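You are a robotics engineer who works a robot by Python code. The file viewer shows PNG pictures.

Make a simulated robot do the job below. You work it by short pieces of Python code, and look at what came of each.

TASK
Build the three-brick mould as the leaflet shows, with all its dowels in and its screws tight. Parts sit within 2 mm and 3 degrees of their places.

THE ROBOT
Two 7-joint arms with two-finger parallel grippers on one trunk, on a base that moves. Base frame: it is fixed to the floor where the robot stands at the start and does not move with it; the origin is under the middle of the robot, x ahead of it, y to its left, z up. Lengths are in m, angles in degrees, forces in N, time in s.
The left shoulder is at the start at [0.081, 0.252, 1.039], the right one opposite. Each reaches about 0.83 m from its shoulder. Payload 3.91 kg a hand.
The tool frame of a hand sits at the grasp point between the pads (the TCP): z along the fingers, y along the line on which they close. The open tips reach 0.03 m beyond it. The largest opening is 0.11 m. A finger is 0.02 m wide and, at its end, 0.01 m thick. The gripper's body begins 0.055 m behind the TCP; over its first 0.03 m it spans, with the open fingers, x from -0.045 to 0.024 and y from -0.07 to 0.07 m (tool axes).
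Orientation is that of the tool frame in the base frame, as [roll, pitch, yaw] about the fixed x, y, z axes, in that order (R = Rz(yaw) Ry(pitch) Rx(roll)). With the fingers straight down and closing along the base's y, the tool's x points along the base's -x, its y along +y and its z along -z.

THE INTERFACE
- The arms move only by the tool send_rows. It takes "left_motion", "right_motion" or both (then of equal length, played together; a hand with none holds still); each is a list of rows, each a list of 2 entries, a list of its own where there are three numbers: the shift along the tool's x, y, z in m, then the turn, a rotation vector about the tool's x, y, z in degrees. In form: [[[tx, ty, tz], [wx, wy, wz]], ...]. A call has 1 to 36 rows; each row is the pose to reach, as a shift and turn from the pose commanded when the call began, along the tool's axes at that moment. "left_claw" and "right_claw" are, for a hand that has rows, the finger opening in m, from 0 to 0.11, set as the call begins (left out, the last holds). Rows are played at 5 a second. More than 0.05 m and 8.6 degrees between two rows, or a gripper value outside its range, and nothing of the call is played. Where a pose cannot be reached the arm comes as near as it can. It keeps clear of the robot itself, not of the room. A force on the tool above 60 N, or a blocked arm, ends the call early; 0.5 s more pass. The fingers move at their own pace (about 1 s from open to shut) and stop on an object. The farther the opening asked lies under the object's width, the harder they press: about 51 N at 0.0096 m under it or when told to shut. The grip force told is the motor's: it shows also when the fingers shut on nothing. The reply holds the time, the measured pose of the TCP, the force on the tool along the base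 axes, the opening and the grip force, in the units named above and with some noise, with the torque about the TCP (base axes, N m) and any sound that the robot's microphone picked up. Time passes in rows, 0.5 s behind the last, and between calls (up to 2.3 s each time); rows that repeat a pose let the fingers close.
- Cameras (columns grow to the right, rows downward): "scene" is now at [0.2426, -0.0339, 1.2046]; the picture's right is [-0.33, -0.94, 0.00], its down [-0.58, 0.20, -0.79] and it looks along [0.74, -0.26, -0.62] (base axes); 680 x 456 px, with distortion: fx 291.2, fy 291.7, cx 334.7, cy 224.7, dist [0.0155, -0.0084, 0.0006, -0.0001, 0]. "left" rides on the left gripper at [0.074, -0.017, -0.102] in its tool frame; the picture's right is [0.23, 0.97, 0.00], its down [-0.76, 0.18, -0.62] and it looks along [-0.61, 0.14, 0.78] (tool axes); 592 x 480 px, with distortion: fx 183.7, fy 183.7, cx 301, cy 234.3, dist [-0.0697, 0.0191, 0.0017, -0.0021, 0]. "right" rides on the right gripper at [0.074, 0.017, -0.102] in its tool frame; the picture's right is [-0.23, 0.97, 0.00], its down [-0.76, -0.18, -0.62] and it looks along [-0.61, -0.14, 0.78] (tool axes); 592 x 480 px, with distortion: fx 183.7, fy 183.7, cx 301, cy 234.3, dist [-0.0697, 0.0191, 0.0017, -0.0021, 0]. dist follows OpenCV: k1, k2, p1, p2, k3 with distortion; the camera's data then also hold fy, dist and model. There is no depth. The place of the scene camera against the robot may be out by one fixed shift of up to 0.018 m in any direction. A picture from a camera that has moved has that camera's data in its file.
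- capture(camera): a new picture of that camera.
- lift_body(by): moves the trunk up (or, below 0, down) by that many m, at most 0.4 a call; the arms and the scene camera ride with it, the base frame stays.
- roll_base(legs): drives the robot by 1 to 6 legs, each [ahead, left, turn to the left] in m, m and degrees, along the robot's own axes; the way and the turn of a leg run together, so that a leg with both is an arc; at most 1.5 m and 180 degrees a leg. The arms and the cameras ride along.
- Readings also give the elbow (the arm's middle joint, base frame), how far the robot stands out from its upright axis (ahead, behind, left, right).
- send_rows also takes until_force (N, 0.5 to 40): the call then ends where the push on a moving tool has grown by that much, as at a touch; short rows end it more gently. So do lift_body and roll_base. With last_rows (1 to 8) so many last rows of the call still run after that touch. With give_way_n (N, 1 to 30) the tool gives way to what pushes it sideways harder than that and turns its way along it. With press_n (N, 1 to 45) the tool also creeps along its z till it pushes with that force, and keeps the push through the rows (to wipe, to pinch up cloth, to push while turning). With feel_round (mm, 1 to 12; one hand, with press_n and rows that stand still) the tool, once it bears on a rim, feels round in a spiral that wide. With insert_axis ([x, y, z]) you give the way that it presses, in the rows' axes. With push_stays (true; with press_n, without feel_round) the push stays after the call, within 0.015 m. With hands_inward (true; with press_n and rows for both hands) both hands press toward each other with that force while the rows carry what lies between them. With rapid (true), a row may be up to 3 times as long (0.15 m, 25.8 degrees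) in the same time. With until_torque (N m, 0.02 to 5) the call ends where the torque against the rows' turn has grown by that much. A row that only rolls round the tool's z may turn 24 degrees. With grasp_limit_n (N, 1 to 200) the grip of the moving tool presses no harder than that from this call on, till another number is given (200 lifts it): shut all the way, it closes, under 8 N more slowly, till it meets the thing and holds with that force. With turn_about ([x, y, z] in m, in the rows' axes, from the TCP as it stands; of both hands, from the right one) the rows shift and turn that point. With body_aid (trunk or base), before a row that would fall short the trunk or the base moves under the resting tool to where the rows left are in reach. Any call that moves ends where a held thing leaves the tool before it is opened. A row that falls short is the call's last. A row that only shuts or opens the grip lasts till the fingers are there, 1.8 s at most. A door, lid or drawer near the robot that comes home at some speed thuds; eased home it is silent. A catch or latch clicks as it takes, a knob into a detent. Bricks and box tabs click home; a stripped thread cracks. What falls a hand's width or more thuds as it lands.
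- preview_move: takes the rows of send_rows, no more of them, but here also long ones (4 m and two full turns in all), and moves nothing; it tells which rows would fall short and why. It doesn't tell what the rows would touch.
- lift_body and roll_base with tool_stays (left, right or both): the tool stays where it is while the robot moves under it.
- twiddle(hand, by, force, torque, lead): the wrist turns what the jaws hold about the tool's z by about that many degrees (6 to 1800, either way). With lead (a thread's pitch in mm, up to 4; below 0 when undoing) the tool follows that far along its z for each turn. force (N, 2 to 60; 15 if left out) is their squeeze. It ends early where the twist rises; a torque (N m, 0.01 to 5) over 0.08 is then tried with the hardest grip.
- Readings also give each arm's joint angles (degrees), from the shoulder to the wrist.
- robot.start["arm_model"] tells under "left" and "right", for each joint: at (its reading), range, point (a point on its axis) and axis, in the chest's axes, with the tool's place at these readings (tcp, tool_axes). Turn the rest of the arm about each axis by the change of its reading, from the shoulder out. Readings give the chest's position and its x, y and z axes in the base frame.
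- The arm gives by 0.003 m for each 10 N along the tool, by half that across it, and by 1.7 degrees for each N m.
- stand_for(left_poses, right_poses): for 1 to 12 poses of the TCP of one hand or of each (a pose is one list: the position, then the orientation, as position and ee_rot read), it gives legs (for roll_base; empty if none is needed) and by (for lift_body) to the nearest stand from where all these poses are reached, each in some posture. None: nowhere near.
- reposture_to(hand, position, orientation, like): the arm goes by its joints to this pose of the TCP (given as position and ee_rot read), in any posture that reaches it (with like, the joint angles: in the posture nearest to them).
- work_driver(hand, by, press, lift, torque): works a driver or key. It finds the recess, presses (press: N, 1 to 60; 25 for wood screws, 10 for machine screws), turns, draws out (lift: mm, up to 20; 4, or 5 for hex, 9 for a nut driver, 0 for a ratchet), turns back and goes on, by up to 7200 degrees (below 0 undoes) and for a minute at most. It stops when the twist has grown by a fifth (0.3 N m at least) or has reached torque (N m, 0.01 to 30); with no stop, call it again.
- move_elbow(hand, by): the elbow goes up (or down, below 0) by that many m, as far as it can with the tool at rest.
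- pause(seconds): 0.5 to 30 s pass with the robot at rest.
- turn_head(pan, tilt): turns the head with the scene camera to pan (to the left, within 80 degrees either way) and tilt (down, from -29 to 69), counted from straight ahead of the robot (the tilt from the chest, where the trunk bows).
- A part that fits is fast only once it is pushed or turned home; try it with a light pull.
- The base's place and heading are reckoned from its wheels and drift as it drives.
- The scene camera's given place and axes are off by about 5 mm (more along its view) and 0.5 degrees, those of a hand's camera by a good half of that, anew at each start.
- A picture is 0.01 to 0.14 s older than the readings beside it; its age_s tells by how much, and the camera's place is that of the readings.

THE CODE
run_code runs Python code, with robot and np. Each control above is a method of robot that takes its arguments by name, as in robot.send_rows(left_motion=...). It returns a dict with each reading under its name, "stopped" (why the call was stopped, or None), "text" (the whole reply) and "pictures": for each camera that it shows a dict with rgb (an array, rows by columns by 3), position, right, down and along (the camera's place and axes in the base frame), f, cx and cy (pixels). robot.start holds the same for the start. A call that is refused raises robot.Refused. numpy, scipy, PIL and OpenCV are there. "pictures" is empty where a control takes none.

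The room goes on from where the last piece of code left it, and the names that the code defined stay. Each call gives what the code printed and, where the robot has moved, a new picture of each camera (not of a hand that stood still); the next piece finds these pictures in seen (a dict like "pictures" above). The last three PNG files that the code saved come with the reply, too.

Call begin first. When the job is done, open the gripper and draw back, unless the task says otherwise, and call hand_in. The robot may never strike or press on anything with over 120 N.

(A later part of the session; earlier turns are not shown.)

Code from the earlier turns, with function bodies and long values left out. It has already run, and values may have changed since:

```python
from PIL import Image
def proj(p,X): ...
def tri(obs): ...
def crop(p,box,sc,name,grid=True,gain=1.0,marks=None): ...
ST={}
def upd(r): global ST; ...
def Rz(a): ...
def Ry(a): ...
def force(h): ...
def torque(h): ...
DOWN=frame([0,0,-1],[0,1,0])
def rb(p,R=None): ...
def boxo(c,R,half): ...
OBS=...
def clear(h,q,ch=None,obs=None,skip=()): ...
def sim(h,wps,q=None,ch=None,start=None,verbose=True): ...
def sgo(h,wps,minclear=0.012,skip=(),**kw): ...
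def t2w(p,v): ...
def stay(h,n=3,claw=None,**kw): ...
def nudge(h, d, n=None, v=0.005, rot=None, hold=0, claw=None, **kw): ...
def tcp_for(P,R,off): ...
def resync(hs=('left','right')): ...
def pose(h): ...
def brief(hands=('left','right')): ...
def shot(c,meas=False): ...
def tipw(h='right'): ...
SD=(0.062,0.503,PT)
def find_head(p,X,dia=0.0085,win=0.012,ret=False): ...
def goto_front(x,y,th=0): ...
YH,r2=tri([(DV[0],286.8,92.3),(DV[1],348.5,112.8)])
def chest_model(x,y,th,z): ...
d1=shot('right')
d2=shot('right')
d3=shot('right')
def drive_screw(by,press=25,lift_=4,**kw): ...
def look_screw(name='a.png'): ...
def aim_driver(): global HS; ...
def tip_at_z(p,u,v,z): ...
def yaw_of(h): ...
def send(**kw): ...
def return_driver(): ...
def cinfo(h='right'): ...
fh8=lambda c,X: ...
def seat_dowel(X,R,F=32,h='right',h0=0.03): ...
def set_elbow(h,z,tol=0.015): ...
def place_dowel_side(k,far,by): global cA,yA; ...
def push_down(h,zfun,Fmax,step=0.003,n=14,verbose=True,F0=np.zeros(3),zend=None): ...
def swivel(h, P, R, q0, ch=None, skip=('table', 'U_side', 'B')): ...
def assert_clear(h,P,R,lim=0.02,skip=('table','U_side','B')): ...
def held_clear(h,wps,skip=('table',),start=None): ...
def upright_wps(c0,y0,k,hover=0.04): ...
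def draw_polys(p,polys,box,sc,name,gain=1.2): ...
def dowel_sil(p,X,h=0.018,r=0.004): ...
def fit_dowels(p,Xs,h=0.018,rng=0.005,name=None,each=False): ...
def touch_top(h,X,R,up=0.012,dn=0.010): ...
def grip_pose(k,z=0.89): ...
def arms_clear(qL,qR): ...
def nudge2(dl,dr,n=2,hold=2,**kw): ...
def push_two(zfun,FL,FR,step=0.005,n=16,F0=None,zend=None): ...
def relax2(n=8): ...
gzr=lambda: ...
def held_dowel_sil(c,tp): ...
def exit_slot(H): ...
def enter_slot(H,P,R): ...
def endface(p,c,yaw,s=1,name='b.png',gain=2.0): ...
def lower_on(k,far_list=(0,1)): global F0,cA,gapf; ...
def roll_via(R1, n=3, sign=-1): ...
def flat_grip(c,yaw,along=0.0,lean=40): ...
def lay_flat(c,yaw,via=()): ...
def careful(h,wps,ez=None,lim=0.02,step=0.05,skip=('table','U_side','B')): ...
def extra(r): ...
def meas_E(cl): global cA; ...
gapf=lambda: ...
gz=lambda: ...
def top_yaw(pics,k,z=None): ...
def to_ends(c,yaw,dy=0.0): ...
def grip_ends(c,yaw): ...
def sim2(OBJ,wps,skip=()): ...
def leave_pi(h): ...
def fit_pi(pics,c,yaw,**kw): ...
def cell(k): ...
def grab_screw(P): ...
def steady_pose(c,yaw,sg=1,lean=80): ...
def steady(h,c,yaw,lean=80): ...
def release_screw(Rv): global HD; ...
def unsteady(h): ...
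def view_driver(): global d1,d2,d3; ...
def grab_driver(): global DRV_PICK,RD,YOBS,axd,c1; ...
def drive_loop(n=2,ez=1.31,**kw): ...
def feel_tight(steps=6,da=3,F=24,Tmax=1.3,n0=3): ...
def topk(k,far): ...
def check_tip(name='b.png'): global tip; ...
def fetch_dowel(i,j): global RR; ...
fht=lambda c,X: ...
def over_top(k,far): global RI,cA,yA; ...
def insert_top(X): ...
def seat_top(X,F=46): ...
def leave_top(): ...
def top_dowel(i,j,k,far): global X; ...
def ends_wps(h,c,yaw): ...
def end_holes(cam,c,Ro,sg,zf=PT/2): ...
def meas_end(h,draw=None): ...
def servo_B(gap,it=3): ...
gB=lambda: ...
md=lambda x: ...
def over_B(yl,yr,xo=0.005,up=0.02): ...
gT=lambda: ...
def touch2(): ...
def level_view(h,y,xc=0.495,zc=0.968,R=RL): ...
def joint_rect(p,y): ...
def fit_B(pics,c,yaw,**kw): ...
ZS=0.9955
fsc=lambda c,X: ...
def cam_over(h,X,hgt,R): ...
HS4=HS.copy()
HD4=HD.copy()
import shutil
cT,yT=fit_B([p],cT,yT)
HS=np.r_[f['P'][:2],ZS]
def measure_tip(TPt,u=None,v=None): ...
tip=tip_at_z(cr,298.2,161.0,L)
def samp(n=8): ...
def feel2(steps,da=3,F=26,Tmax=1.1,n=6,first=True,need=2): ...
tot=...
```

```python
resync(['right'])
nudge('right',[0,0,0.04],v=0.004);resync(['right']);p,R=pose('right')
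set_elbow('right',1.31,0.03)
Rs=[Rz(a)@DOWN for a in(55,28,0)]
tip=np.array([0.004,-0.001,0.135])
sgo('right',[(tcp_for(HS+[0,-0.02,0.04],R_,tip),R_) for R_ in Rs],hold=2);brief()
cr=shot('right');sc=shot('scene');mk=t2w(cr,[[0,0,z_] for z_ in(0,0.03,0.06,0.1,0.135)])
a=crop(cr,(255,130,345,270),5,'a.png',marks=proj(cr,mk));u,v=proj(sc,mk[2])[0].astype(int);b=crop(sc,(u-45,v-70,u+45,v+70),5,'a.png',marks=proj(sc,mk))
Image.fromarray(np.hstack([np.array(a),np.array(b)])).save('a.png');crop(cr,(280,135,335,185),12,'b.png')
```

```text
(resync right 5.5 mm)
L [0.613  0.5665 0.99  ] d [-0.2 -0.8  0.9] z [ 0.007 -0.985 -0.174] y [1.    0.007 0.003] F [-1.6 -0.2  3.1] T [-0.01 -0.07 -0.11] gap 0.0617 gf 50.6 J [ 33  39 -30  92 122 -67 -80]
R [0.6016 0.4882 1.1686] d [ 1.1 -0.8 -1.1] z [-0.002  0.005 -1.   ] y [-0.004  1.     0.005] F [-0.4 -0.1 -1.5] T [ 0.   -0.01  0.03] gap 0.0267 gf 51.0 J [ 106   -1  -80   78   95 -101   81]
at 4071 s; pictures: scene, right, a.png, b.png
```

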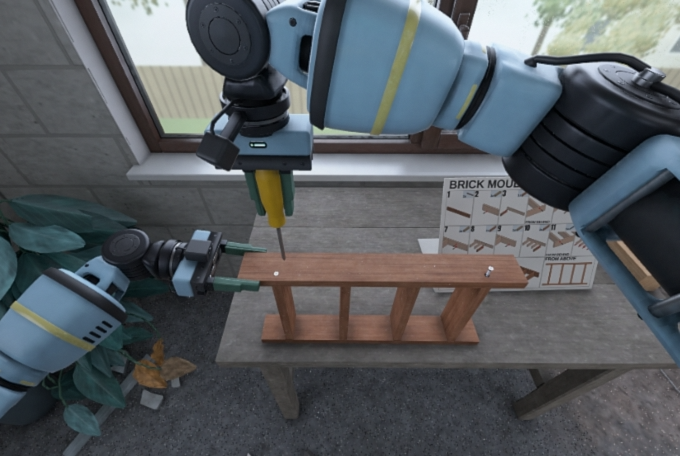

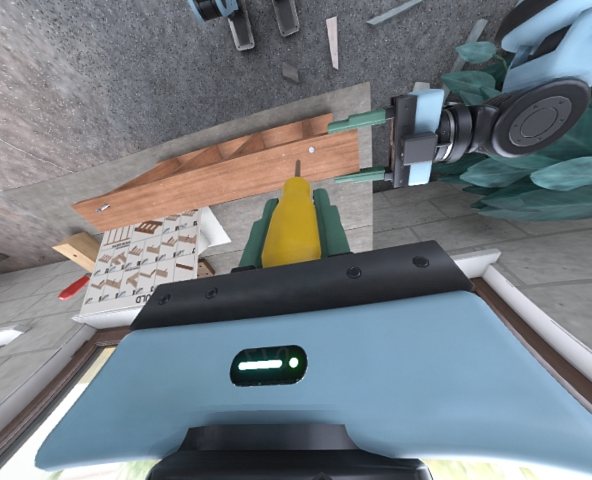

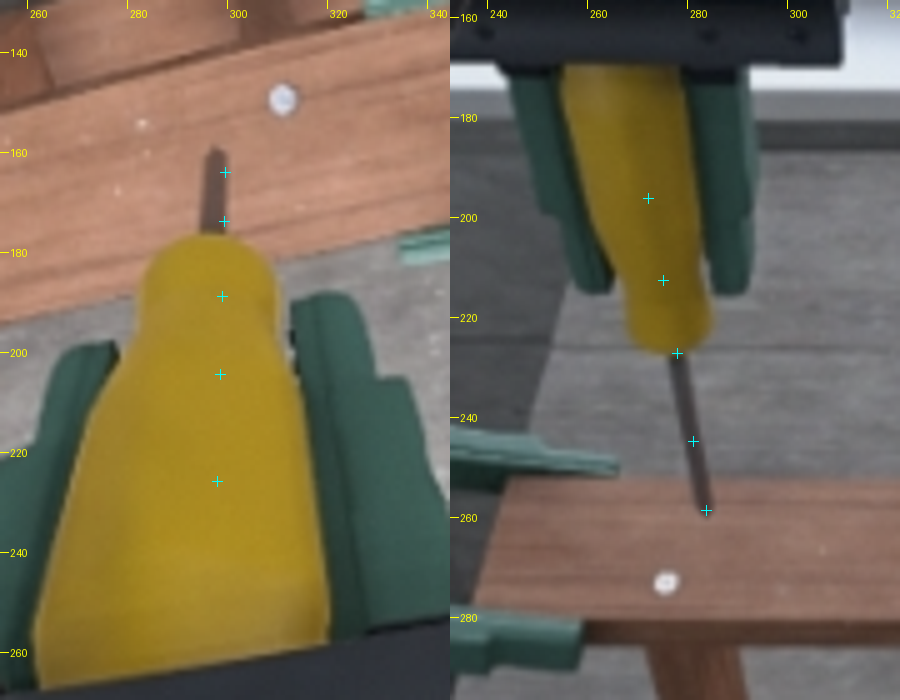

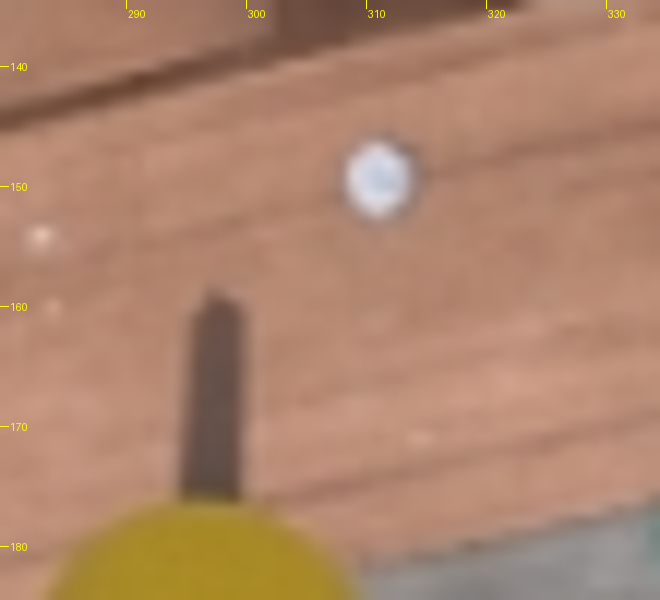

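```python
tip=tip_at_z(cr,297.6,158.9,0.1352);print(tip)
sgo('right',[([0.62,0.40,1.24],DOWN),(rb([0.44,-0.22,1.24]),Ry(-15)@DOWN)],v=0.02);cinfo();print(tipw())
unsteady('left')
ok=True
for xx,yy in((0.19,0.33),(0.2,0.25),(0.21,0.2),(0.225,0.1),(0.235,0.0)):
    ch=chest_model(xx,yy,0,1.25);a_,b_=clear('left',ST['left_joint angles'],ch),clear('right',ST['right_joint angles'],ch);print(a_,b_);ok&=min(a_[0],b_[0])>0.04
assert ok
p=goto_front(0.235,0.0)
sgo('right',[([0.74,-0.36,1.12],Ry(-8)@DOWN),(tcp_for(YH+[0,0,0.06],DOWN,tip),DOWN)],hold=1,v=0.02);cinfo()
cr=shot('right');crop(cr,(255,130,345,270),5,'a.png',marks=proj(cr,[YH,t2w(cr,tip)]));brief('right')
```

```text
[ 0.0067 -0.0009  0.1352]
clear (0.268, 'scr4', 'body') [ 0.43 -0.06  1.33] [ 116.   47.  -81.  110.   95. -100.   64.]
[0.6519 0.1914 1.1091]
(0.112, 'U_B', 'cam') (0.253, 'scr4', 'body')
(0.109, 'U_B', 'cam') (0.259, 'scr4', 'body')
(0.105, 'U_B', 'cam') (0.273, 'scr4', 'body')
(0.102, 'U_B', 'cam') (0.306, 'U_B', 'body')
(0.1, 'U_B', 'cam') (0.339, 'leaf', 'body')
reloc shift [-0.9 -3.9] rot 0.07 inl 17 / 17 med 0.12
at [ 0.2375  0.0057 -0.1151]
clear (0.116, 'leaf', 'body') [ 0.5  -0.47  1.22] [ 94.  47. -90.  62.  89. -84.  16.]
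R [ 0.8    -0.4157  1.0043] d [0.1 0.  0.6] z [-0.002 -0.    -1.   ] y [-0.003  1.     0.   ] F [ 0.2 -0.7 -0.5] T [ 0.01 -0.02 -0.02] gap 0.0267 gf 50.8 J [ 94  47 -90  62  89 -84  16]
at 4093 s; pictures: scene, right, left, a.png
```

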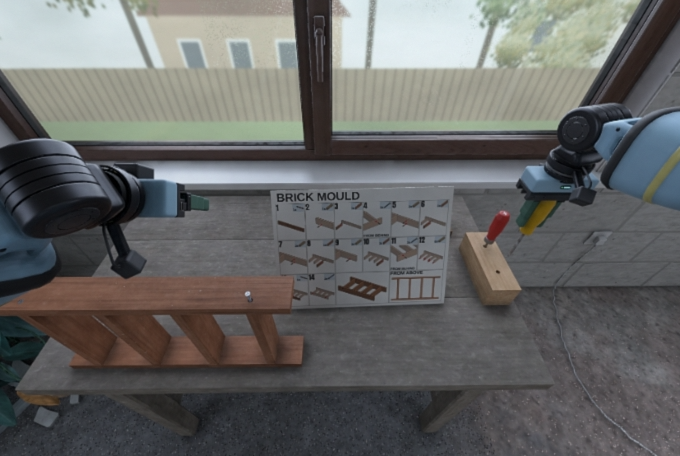

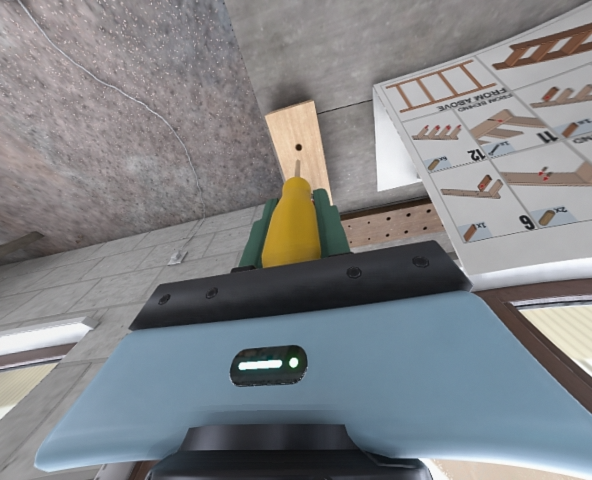

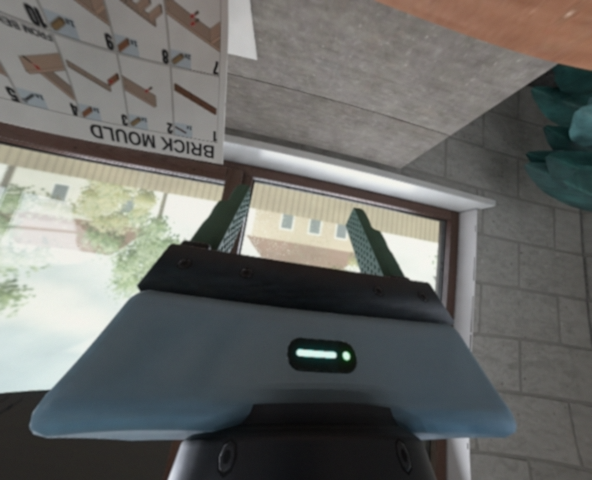

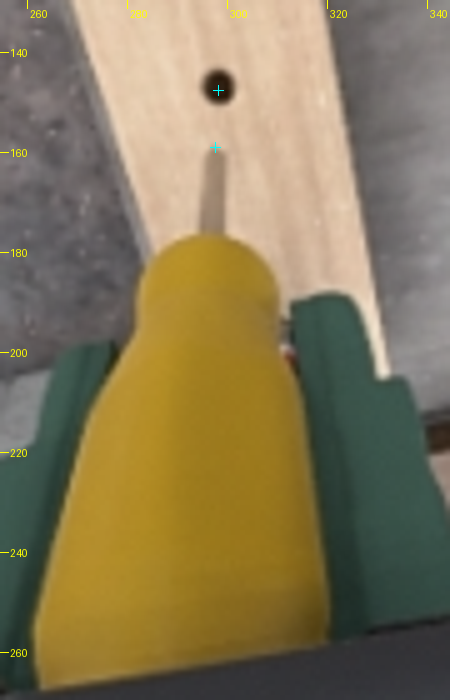

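```python
return_driver();brief('right')
stay('right',3,claw=0.06)
view_driver()
```

```text
servo [[0.6, -0.2]]
depth -62.868515644176284 [-0.6706  0.5388 -1.1   ]
R [ 0.7965 -0.4142  0.992 ] d [-1.6  0.3  1. ] z [-0. -0. -1.] y [ 0.006  1.    -0.   ] F [ 0.3 -1.1 -0.6] T [-0.03 -0.01  0.02] gap 0.0497 gf 0.1 J [ 92  47 -90  63  88 -83  17]
[[306.7951 142.0948]]
[[301.2814 189.7906]]
[[314.3345 205.0857]]
at 4115 s; pictures: scene, right, a.png
```

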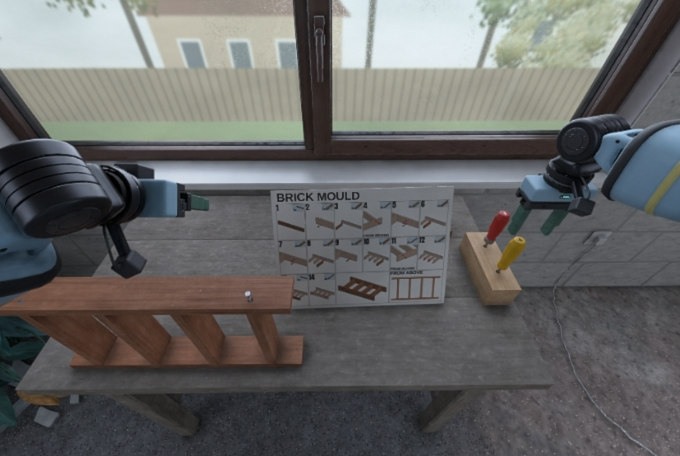

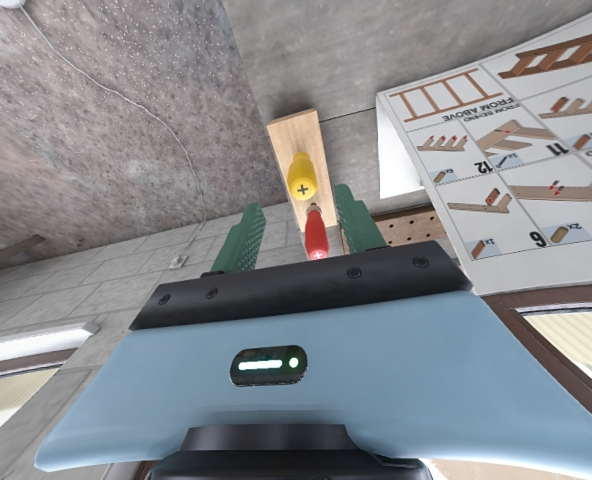

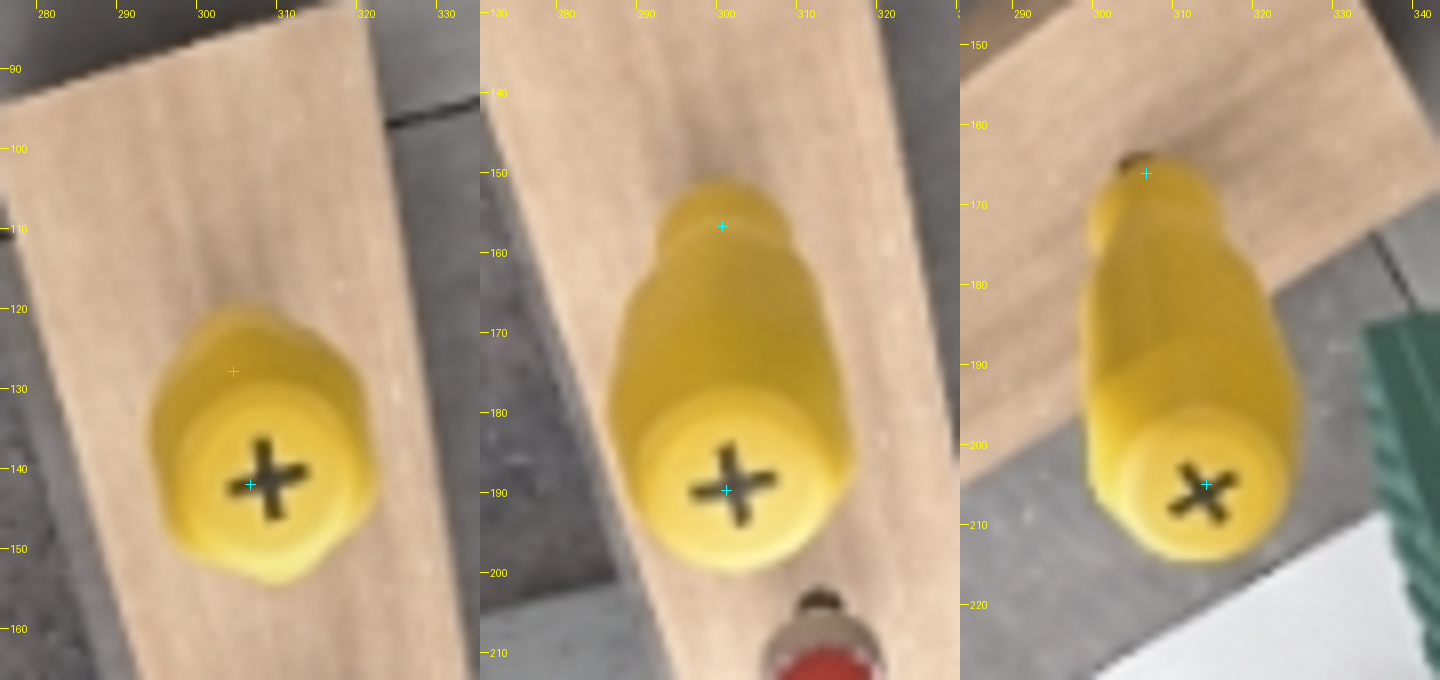

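```python
YT,r1=tri([(d1,309.0,141.4),(d2,302.25,189.25),(d3,314.0,206.1)]);print(YT,r1)
YH0=YH.copy();ln=(YT-YH)*[1,1,0];YH=YH0+0.0015*ln/np.linalg.norm(ln)
try: grab_driver()
finally: YH=YH0
shutil.copy('a.png','c.png')
tip=np.array([0.001,-0.0003,0.149])
sgo('right',[([0.77,-0.41,1.10],Ry(-5)@DOWN),([0.68,-0.27,1.21],Ry(-10)@DOWN)]);set_elbow('right',1.24)
sgo('right',[(rb([0.42,-0.22,1.24]),Ry(-15)@DOWN)],hold=2);cinfo();print(tipw())
cr=shot('right');crop(cr,(280,140,320,185),12,'b.png')
p=goto_front(0.20,0.32)
cT,yT=fit_B([p],cT,yT);OBS['U_B']=boxo(cT,Rz(yT),np.array(SD)/2)
HS=np.r_[(cT+Rz(yT)@[-0.016,-0.186,0])[:2],ZS];print(HS,HS4)
PLs,RLs=steady_pose(cT,yT)
wl=[([PLs[0],PLs[1]+0.12,1.09],Rz(-90)@Ry(-35)@DOWN),(PLs+[0,0.08,0.005],RLs),(PLs,RLs)]
qL,_,_=sim('left',wl)
```

```text
[ 0.7886 -0.4137  0.935 ] [array([-0.63,  0.62]), array([0.77, 0.11]), array([ 0.56, -0.33])]
[-0.0251  0.0171  0.9995]
R [ 0.7895 -0.4138  0.8926] d [-0.1 -0.3 -0.2] z [ 0.028 -0.019 -0.999] y [-0.017  1.    -0.019] F [0.1 0.  0.6] T [-0.    0.01  0.  ] gap 0.0547 gf 0.0 J [ 82  45 -90  60  84 -72  16]
R [ 0.7895 -0.4137  0.8926] d [-0.1 -0.1 -0.2] z [ 0.028 -0.019 -0.999] y [-0.017  1.    -0.019] F [ 0.5 -0.6  1.5] T [0.01 0.01 0.  ] gap 0.0268 gf 51.1 J [ 82  45 -90  60  84 -72  16]
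R [ 0.7886 -0.4117  0.9784] d [0.7 0.3 0.4] z [ 0.028 -0.019 -0.999] y [-0.017  1.    -0.019] F [-1.5  0.5 -0.6] T [ 0.    0.   -0.01] gap 0.0268 gf 50.8 J [ 90  49 -89  68  85 -81  18]
clear (0.363, 'leaf', 'body') [ 0.49 -0.47  1.29] [ 106.   46.  -66.  114.   91. -108.   67.]
[ 0.6942 -0.2153  1.0958]
reloc shift [0.7 2.7] rot -0.17 inl 14 / 14 med 0.12
at [0.1976 0.3205 0.3114]
edge fit [0.6162 0.323  0.6572] n 404 med 0.14
[0.6024 0.1368 0.9955] [0.602  0.1386 0.9955]
sim left err 0.0000 margin 13 clear (0.035, 'U_B', 'body') q [ 31.  52. -31.  89. 136. -71. -91.]
at 4134 s; pictures: scene, right, left, a.png, c.png, b.png
```

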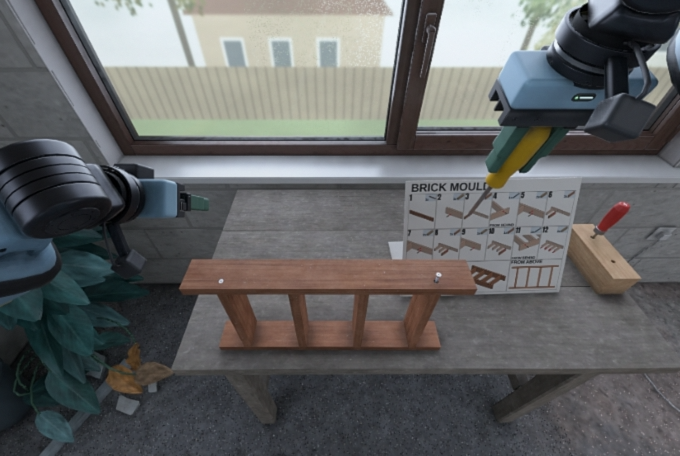

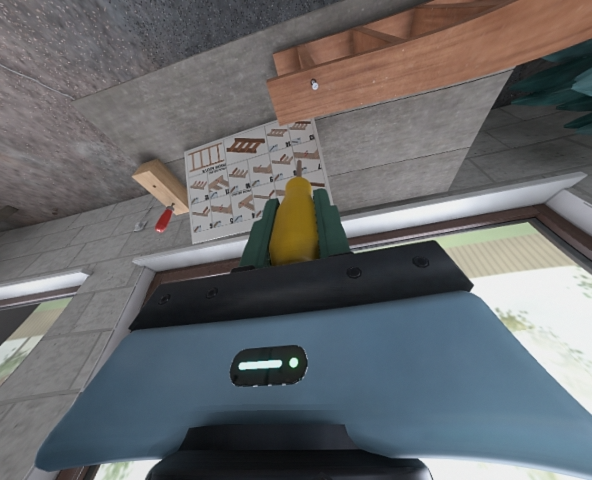

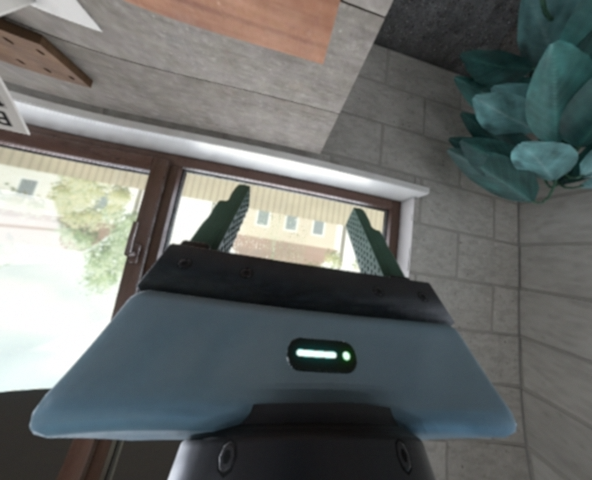

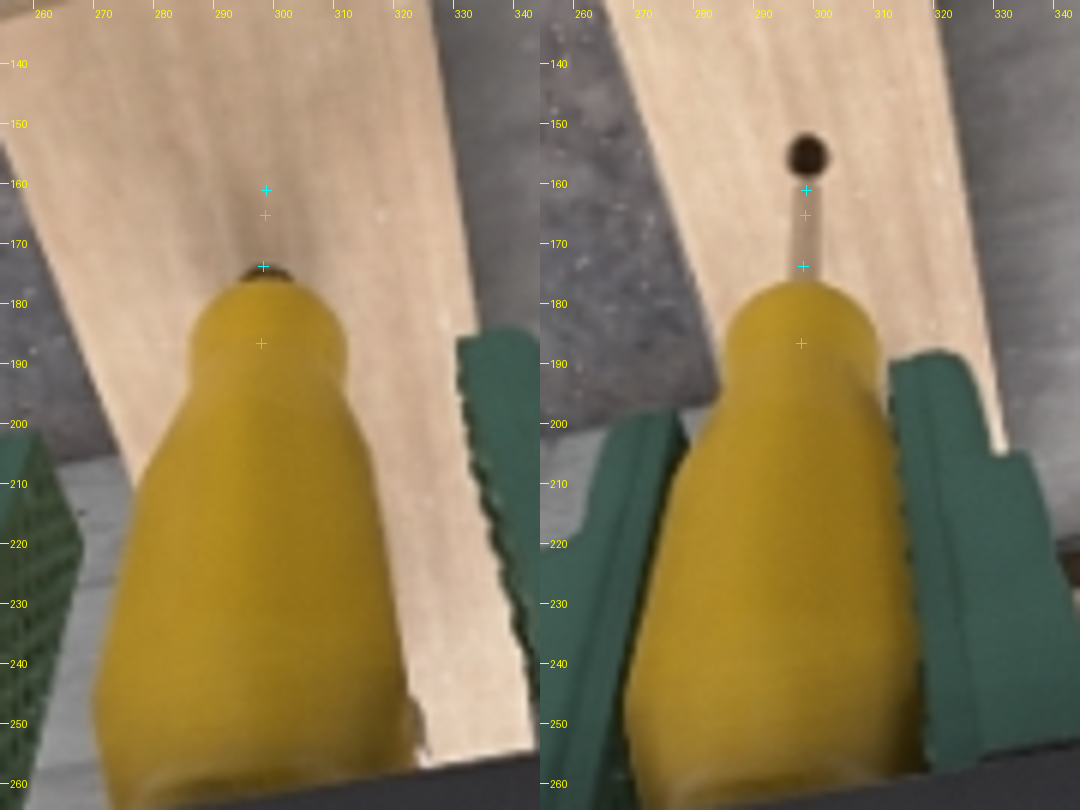

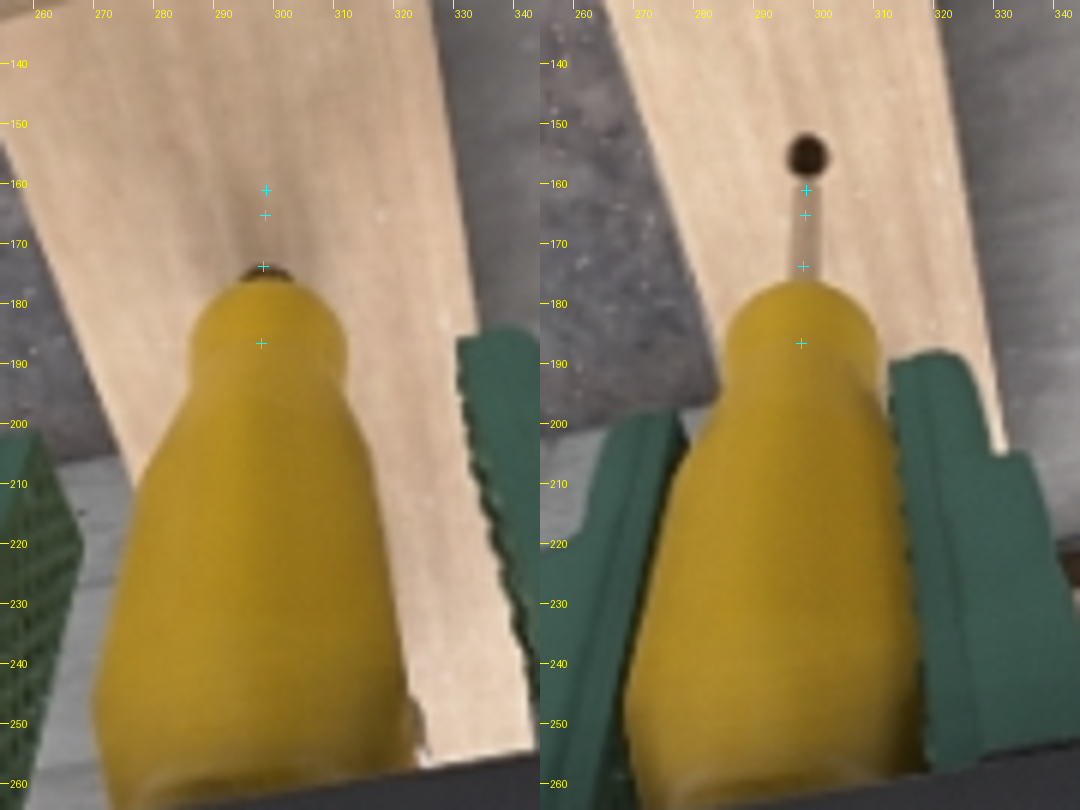

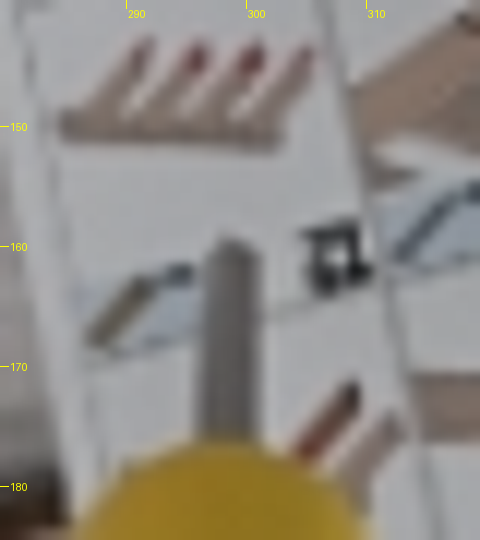

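```python
tip=tip_at_z(cr,298.8,159.5,0.148);print(tip)
steady('left',cT,yT)
set_elbow('right',1.33);cinfo()
TPt=np.r_[(cT+Rz(yT)@[0.004,-0.155,0])[:2],ZS]
wr=[(tcp_for(TPt+[0.01,0,0.06],DOWN,tip),DOWN),(tcp_for(TPt+[0,0,0.012],DOWN,tip),DOWN)]
qR,_,_=sim('right',wr)
sgo('right',wr,hold=2);cinfo()
r=nudge('right',[0,0,-0.02],n=20,until_force=2.5);stay('right',2);print(r['stopped'] is not None,'tip height at touch',(tipw()[2]-ZS)*1000);L=tip[2]+(tipw()[2]-ZS)
nudge('right',[0,0,0.04],v=0.01,hold=1);cr=shot('right');print(L,tip_at_z(cr,298.8,159.5,L))
crop(cr,(255,130,335,185),9,'a.png',marks=proj(cr,[HD4]))
```

```text
[ 0.0021 -0.0006  0.148 ]
edge fit [0.6159 0.3221 0.6453] n 57 med 0.63
L [0.613  0.5667 0.9878] d [-0.2  1.9 -1.3] z [ 0.011 -0.986 -0.168] y [1.    0.011 0.001] F [-1.7  0.7  0.5] T [-0.06 -0.05 -0.13] gap 0.0619 gf 50.9 J [ 30  50 -29  89 134 -72 -90]
clear (0.265, 'scr4', 'body') [ 0.44 -0.16  1.33] [ 117.   49.  -80.  115.   96. -100.   66.]
sim right err 0.0000 margin 13 clear (0.186, 'scr4', 'body') q [109.  37. -85. 106. 100. -98.  70.]
clear (0.187, 'scr4', 'body') [ 0.49 -0.11  1.3 ] [108.  37. -85. 105. 100. -98.  70.]
True tip height at touch 0.10305785467967787
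0.1481030578546797 [ 0.002  -0.0006  0.1481]
at 4151 s; pictures: scene, right, left, a.png
```

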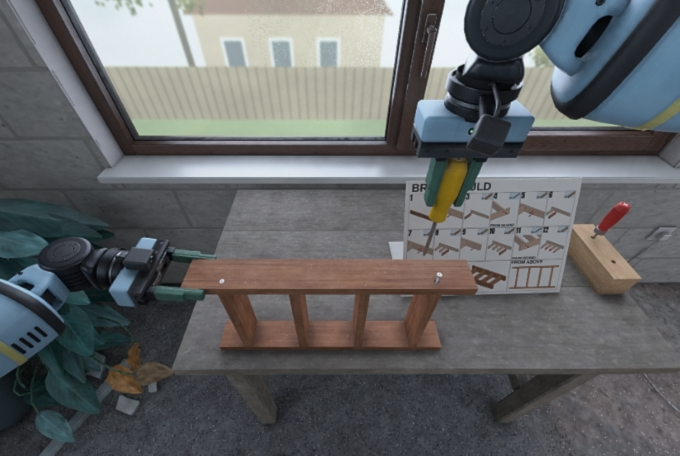

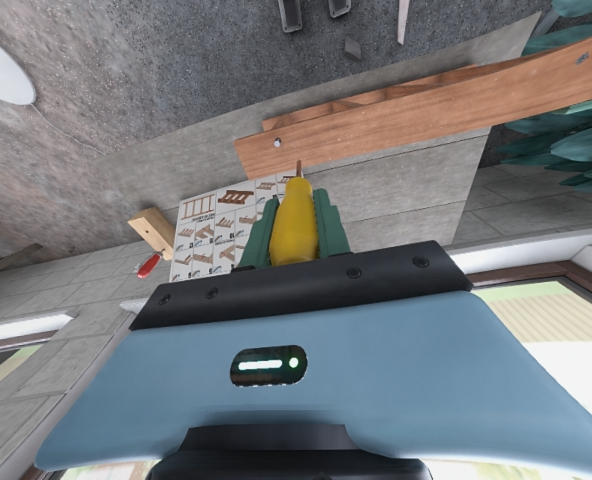

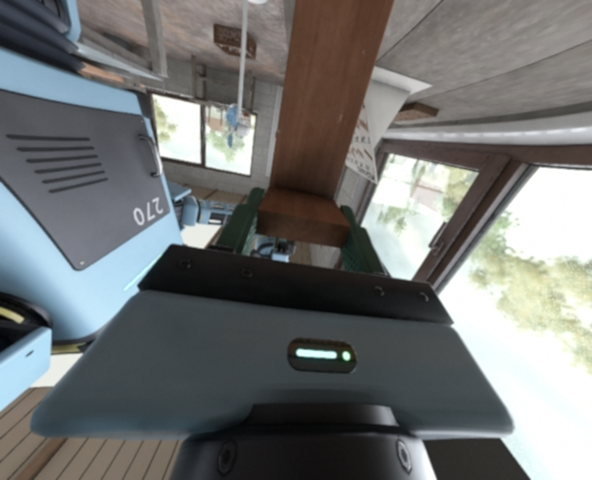

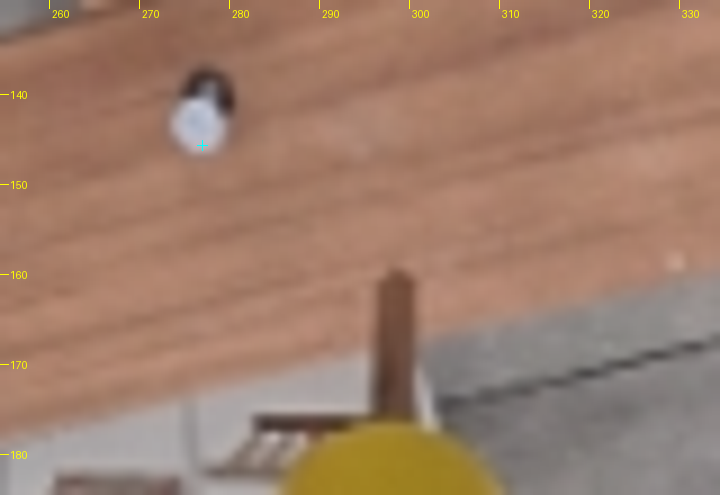

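```python
tip=tip_at_z(cr,298.7,159.4,L);print(tip);SCR=dict(h0=0.0207,turned=0)
f=find_head(cr,np.r_[HD4[:2],ZS+0.0205]);HS=np.r_[f['P'][:2],ZS];print(HS);OBS.pop('scr4',None)
drive_loop(3,ez=1.33)
```

```text
[ 0.0022 -0.0007  0.1481]
[0.5993 0.1401 0.9955]
aim [[-0.1, -0.5]]
  >> turned: 655.0
t 4209.6 tip [-1.4  1.1 20.1]
L [0.6135 0.5652 0.9888] d [ 0.4  0.3 -0.3] z [ 0.013 -0.985 -0.17 ] y [1.    0.012 0.004] F [-1.1 -0.   0.6] T [-0.01 -0.   -0.01] gap 0.0619 gf 50.7 J [ 30  51 -29  90 134 -72 -90]
R [0.5997 0.1391 1.1637] d [0. 0. 0.] z [-0.001 -0.002 -1.   ] y [ 0.847  0.532 -0.002] F [ 0.1 -0.5 -0.1] T [-0.03  0.01  0.03] gap 0.0268 gf 51.3 J [ 107   43  -81  112  100 -101  129]
est head 17.3
aim [[-0.3, -1.6], [-0.0, -0.1]]
  >> turned: 745.0
t 4267.9 tip [-1.   2.4 15.2]
L [0.6136 0.5653 0.9889] d [ 0.4  0.5 -0.2] z [ 0.009 -0.985 -0.174] y [1.    0.009 0.005] F [-0.6  1.   0.7] T [ 0.01 -0.06 -0.02] gap 0.0619 gf 51.2 J [ 30  51 -29  89 134 -72 -90]
R [0.5982 0.1388 1.1588] d [0. 0. 0.] z [ 0.008 -0.    -1.   ] y [0.9   0.435 0.007] F [-0.  -0.3 -0.8] T [-0.01  0.05  0.  ] gap 0.0268 gf 51.1 J [ 104   43  -78  113   99 -102  136]
est head 13.5
aim [[-1.1, -0.8], [0.1, 0.6]]
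  >> turned: 744.0
t 4326.6 tip [ 0.7  1.1 12.3]
L [0.6136 0.5653 0.9889] d [ 0.4  0.5 -0.2] z [ 0.009 -0.985 -0.172] y [1.    0.009 0.005] F [-1.1  1.3  0.1] T [-0.01 -0.08 -0.02] gap 0.0619 gf 51.3 J [ 30  51 -28  90 134 -72 -90]
R [0.5996 0.1392 1.1559] d [0. 0. 0.] z [ 0.003 -0.006 -1.   ] y [ 0.899  0.437 -0.   ] F [-0.7 -0.2 -1.2] T [-0.02 -0.01  0.01] gap 0.0268 gf 51.3 J [ 105   43  -79  113   99 -102  136]
est head 9.7
at 4327 s; pictures: scene, right, a.png
```

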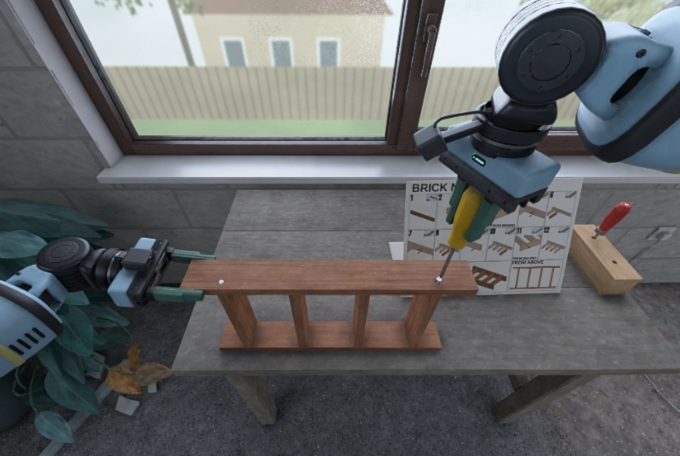

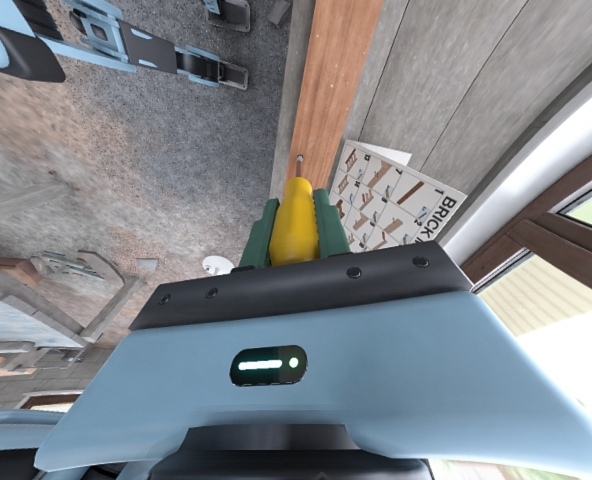

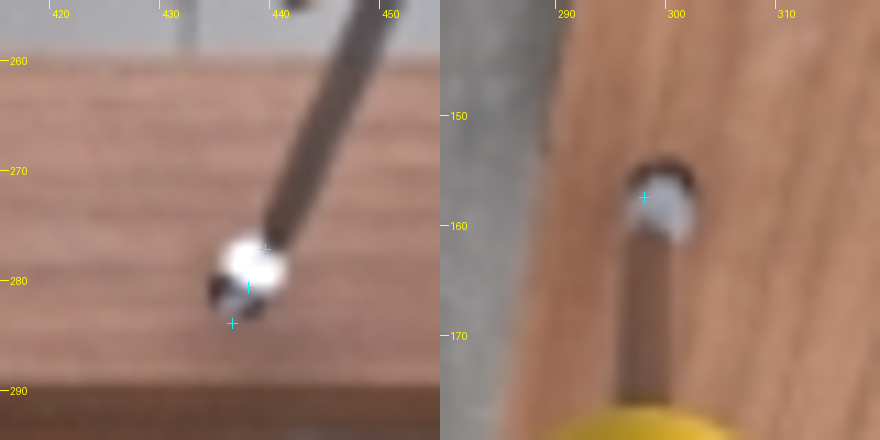

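```python
drive_loop(2,ez=1.33);print(SCR)
```

```text
aim [[0.5, -0.2]]
  >> turned: 744.0
t 4385.7 tip [-1.1  0.6  7.8]
L [0.6137 0.5652 0.9889] d [ 0.6  0.4 -0.2] z [ 0.007 -0.985 -0.174] y [1.    0.007 0.005] F [-0.7  0.   0. ] T [-0.05 -0.11  0.  ] gap 0.0619 gf 50.6 J [ 30  51 -28  90 134 -72 -90]
R [0.5997 0.1387 1.1514] d [0. 0. 0.] z [-0.001 -0.002 -1.   ] y [ 0.9    0.435 -0.002] F [ 0.5 -0.6 -0.7] T [-0.01  0.02  0.01] gap 0.0268 gf 51.2 J [ 106   43  -81  113   99 -100  136]
est head 5.9
aim [[-0.5, -1.5], [-0.7, -1.6], [0.5, 0.3]]
  >> turned: 743.0
t 4445.3 tip [-0.5  2.5  4.9]
L [0.6137 0.5653 0.989 ] d [ 0.5  0.5 -0.1] z [ 0.008 -0.985 -0.172] y [1.    0.007 0.005] F [-1.5  0.8  0.7] T [-0.06 -0.09 -0.01] gap 0.0619 gf 51.1 J [ 30  51 -28  90 134 -72 -89]
R [0.6001 0.1398 1.1485] d [0. 0. 0.] z [ 0.001 -0.007 -1.   ] y [ 0.905  0.426 -0.002] F [ 0.2  0.4 -0.6] T [-0.02 -0.01  0.  ] gap 0.0268 gf 51.4 J [ 103   43  -78  113   98 -103  137]
est head 2.0
{'h0': 0.0207, 'turned': 3631.0}
at 4445 s; pictures: scene, right, a.png
```

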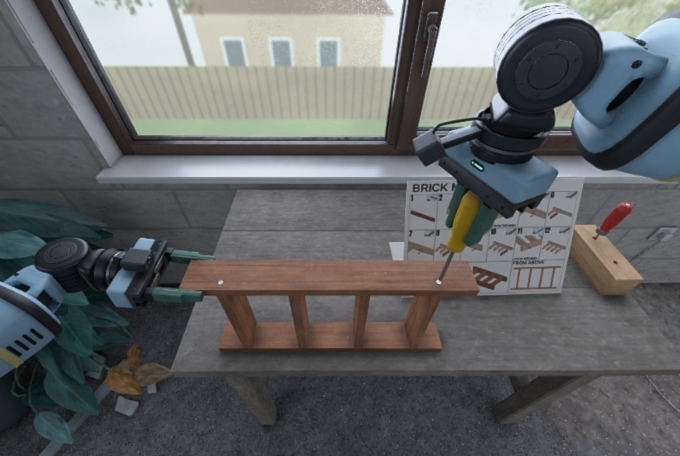

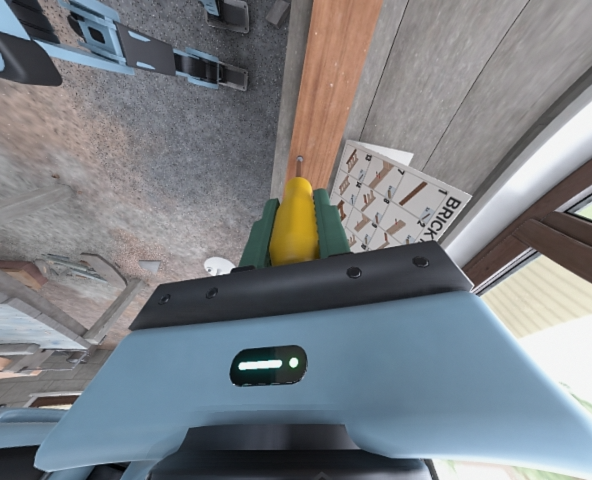

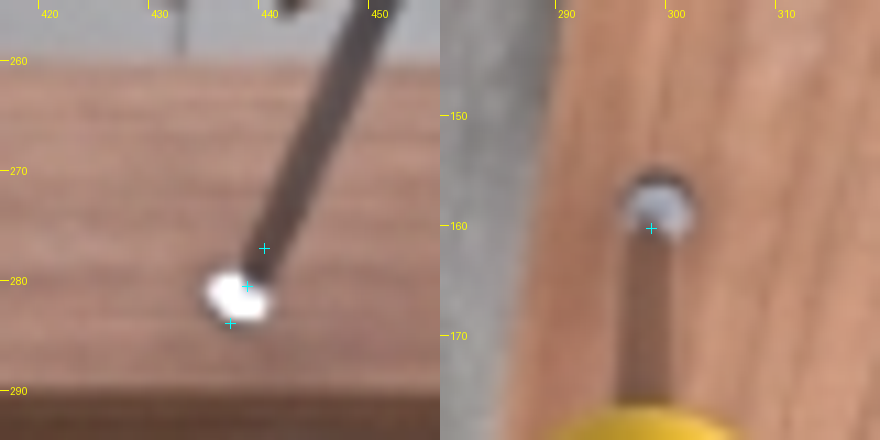

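```python
nudge('right',[0,0,0.008],n=2);set_elbow('right',1.32,0.03)
c=aim_driver();r=drive_screw(45);SCR['turned']+=r.get('turned',0) or 0
print(SCR,(tipw()[2]-ZS)*1000)
```

```text
aim [[-0.6, 0.6], [-0.4, 0.0]]
  >> turned: 43.0
t 4472.9 tip [ 0.9 -1.5  0.5]
L [0.6136 0.5653 0.989 ] d [ 0.4  0.5 -0.1] z [ 0.009 -0.985 -0.17 ] y [1.    0.008 0.005] F [-1.5 -0.1 -0.1] T [ 0.02 -0.06  0.04] gap 0.0619 gf 51.4 J [ 30  51 -28  90 134 -72 -90]
R [0.5994 0.14   1.1441] d [0. 0. 0.] z [-0.    -0.002 -1.   ] y [-0.977  0.215 -0.   ] F [-0.6 -0.4  0.1] T [-0.03  0.02  0.03] gap 0.0268 gf 51.1 J [ 102   42  -77  113   97 -103   -6]
{'h0': 0.0207, 'turned': 3674.0} 0.5009981114304507
at 4473 s; pictures: scene, right
```

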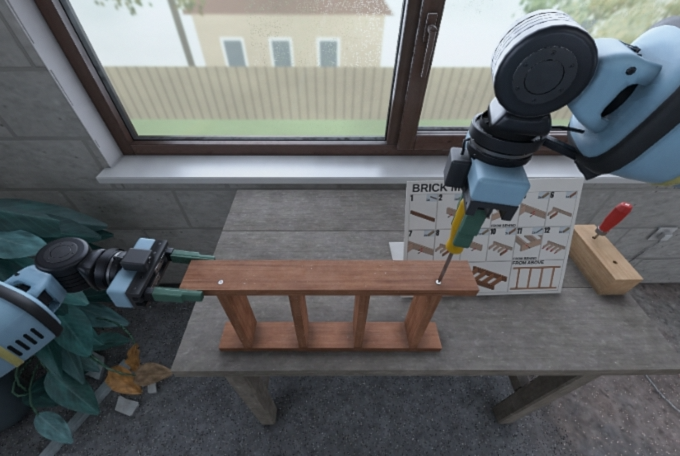

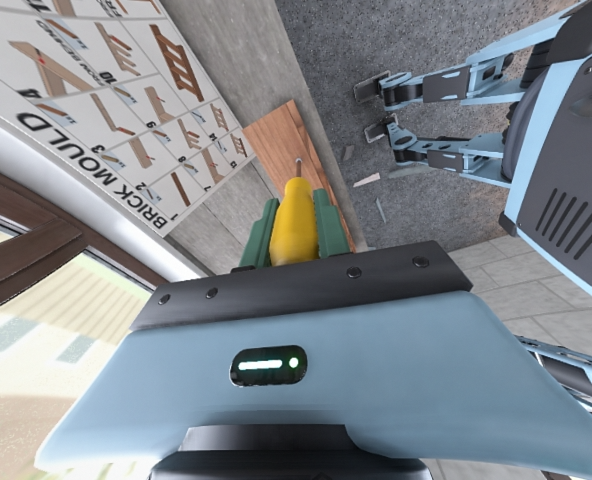

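```python
send(right_motion=[[[0,0,0],[0,0,0]]]*5,press_n=22,turn_about=tip.tolist())
feel2(12,da=8,F=22,Tmax=0.9,n=2);SCR['turned']+=96;brief('right')
```

```text
0  T 0.00 +- 0.00  F 22  z -2.0 gap 26.8 [0. 0.]
   7  T 0.42 +- 0.02  F 21  z -2.4 gap 26.8 [0.44 0.4 ]
  15  T 0.43 +- 0.01  F 21  z -2.4 gap 26.8 [0.42 0.44]
  23  T 0.41 +- 0.01  F 21  z -2.5 gap 26.8 [0.42 0.4 ]
  31  T 0.44 +- 0.00  F 21  z -2.5 gap 26.8 [0.44 0.44]
  39  T 0.42 +- 0.01  F 20  z -1.6 gap 26.8 [0.44 0.41]
  47  T 0.42 +- 0.01  F 21  z -1.6 gap 26.8 [0.44 0.41]
  55  T 0.25 +- 0.18  F 21  z -3.3 gap 26.8 [0.44 0.07]
  63  T 0.42 +- 0.01  F 21  z -3.4 gap 26.8 [0.41 0.44]
  71  T 0.41 +- 0.05  F 21  z -3.5 gap 26.8 [0.46 0.36]
  79  T 0.44 +- 0.00  F 22  z -3.5 gap 26.8 [0.44 0.44]
  87  T 0.41 +- 0.03  F 21  z -3.6 gap 26.8 [0.44 0.38]
  95  T 0.41 +- 0.01  F 21  z -1.7 gap 26.8 [0.4  0.43]
R [0.6021 0.1381 1.1419] d [0. 0. 0.] z [ 0.001  0.009 -1.   ] y [0.302 0.953 0.009] F [-1.3 -0.1 20.3] T [0.06 0.29 0.43] gap 0.0268 gf 50.9 J [ 101   43  -77  113   96 -102   89]
at 4500 s; pictures: scene, right
```

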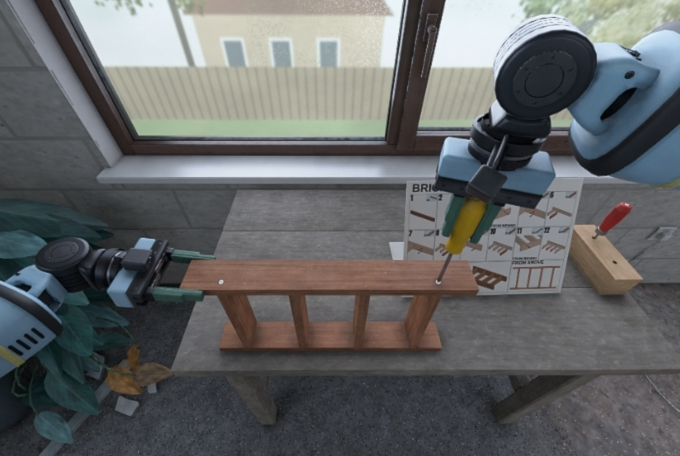

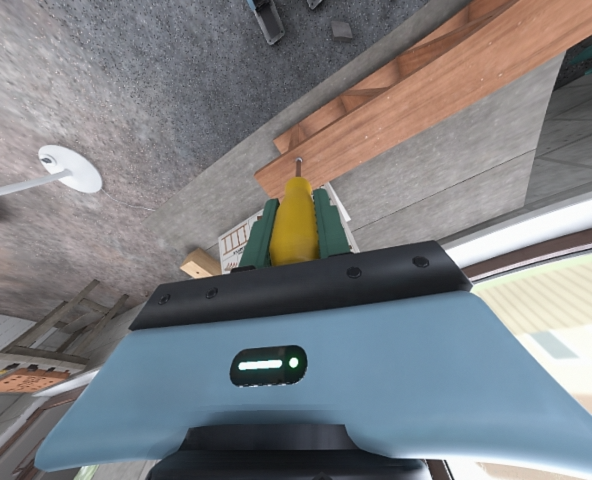

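```python
send(right_motion=[[[0,0,0],[0,0,-0.6]],[[0,0,0],[0,0,-1.2]]]+[[[0,0,0],[0,0,-1.2]]]*2,turn_about=tip.tolist())
nudge('right',[0,0,0.012],v=0.003);resync(['right'])
drive_loop(1,ez=1.32);print(SCR)
```

```text
(resync right 11.2 mm)
aim [[-0.9, -0.7], [-0.4, 0.3]]
  >> turned: 199.0 | stopped: the twist has grown
t 4528.1 tip [ 0.7  0.3 -3.4]
L [0.6135 0.5653 0.989 ] d [ 0.3  0.4 -0.1] z [ 0.009 -0.985 -0.172] y [1.    0.008 0.006] F [0.2 0.1 0.5] T [-0.09 -0.15  0.06] gap 0.0619 gf 50.7 J [ 30  51 -28  90 134 -72 -89]
R [0.6012 0.1377 1.1402] d [0. 0. 0.] z [ 0.001  0.004 -1.   ] y [0.588 0.809 0.003] F [-1.1  0.5 -1.2] T [ 0.04  0.09 -0.02] gap 0.0268 gf 50.7 J [106  44 -82 113  98 -99 107]
est head 0.3
{'h0': 0.0207, 'turned': 3969.0}
at 4528 s; pictures: scene, right, a.png
```

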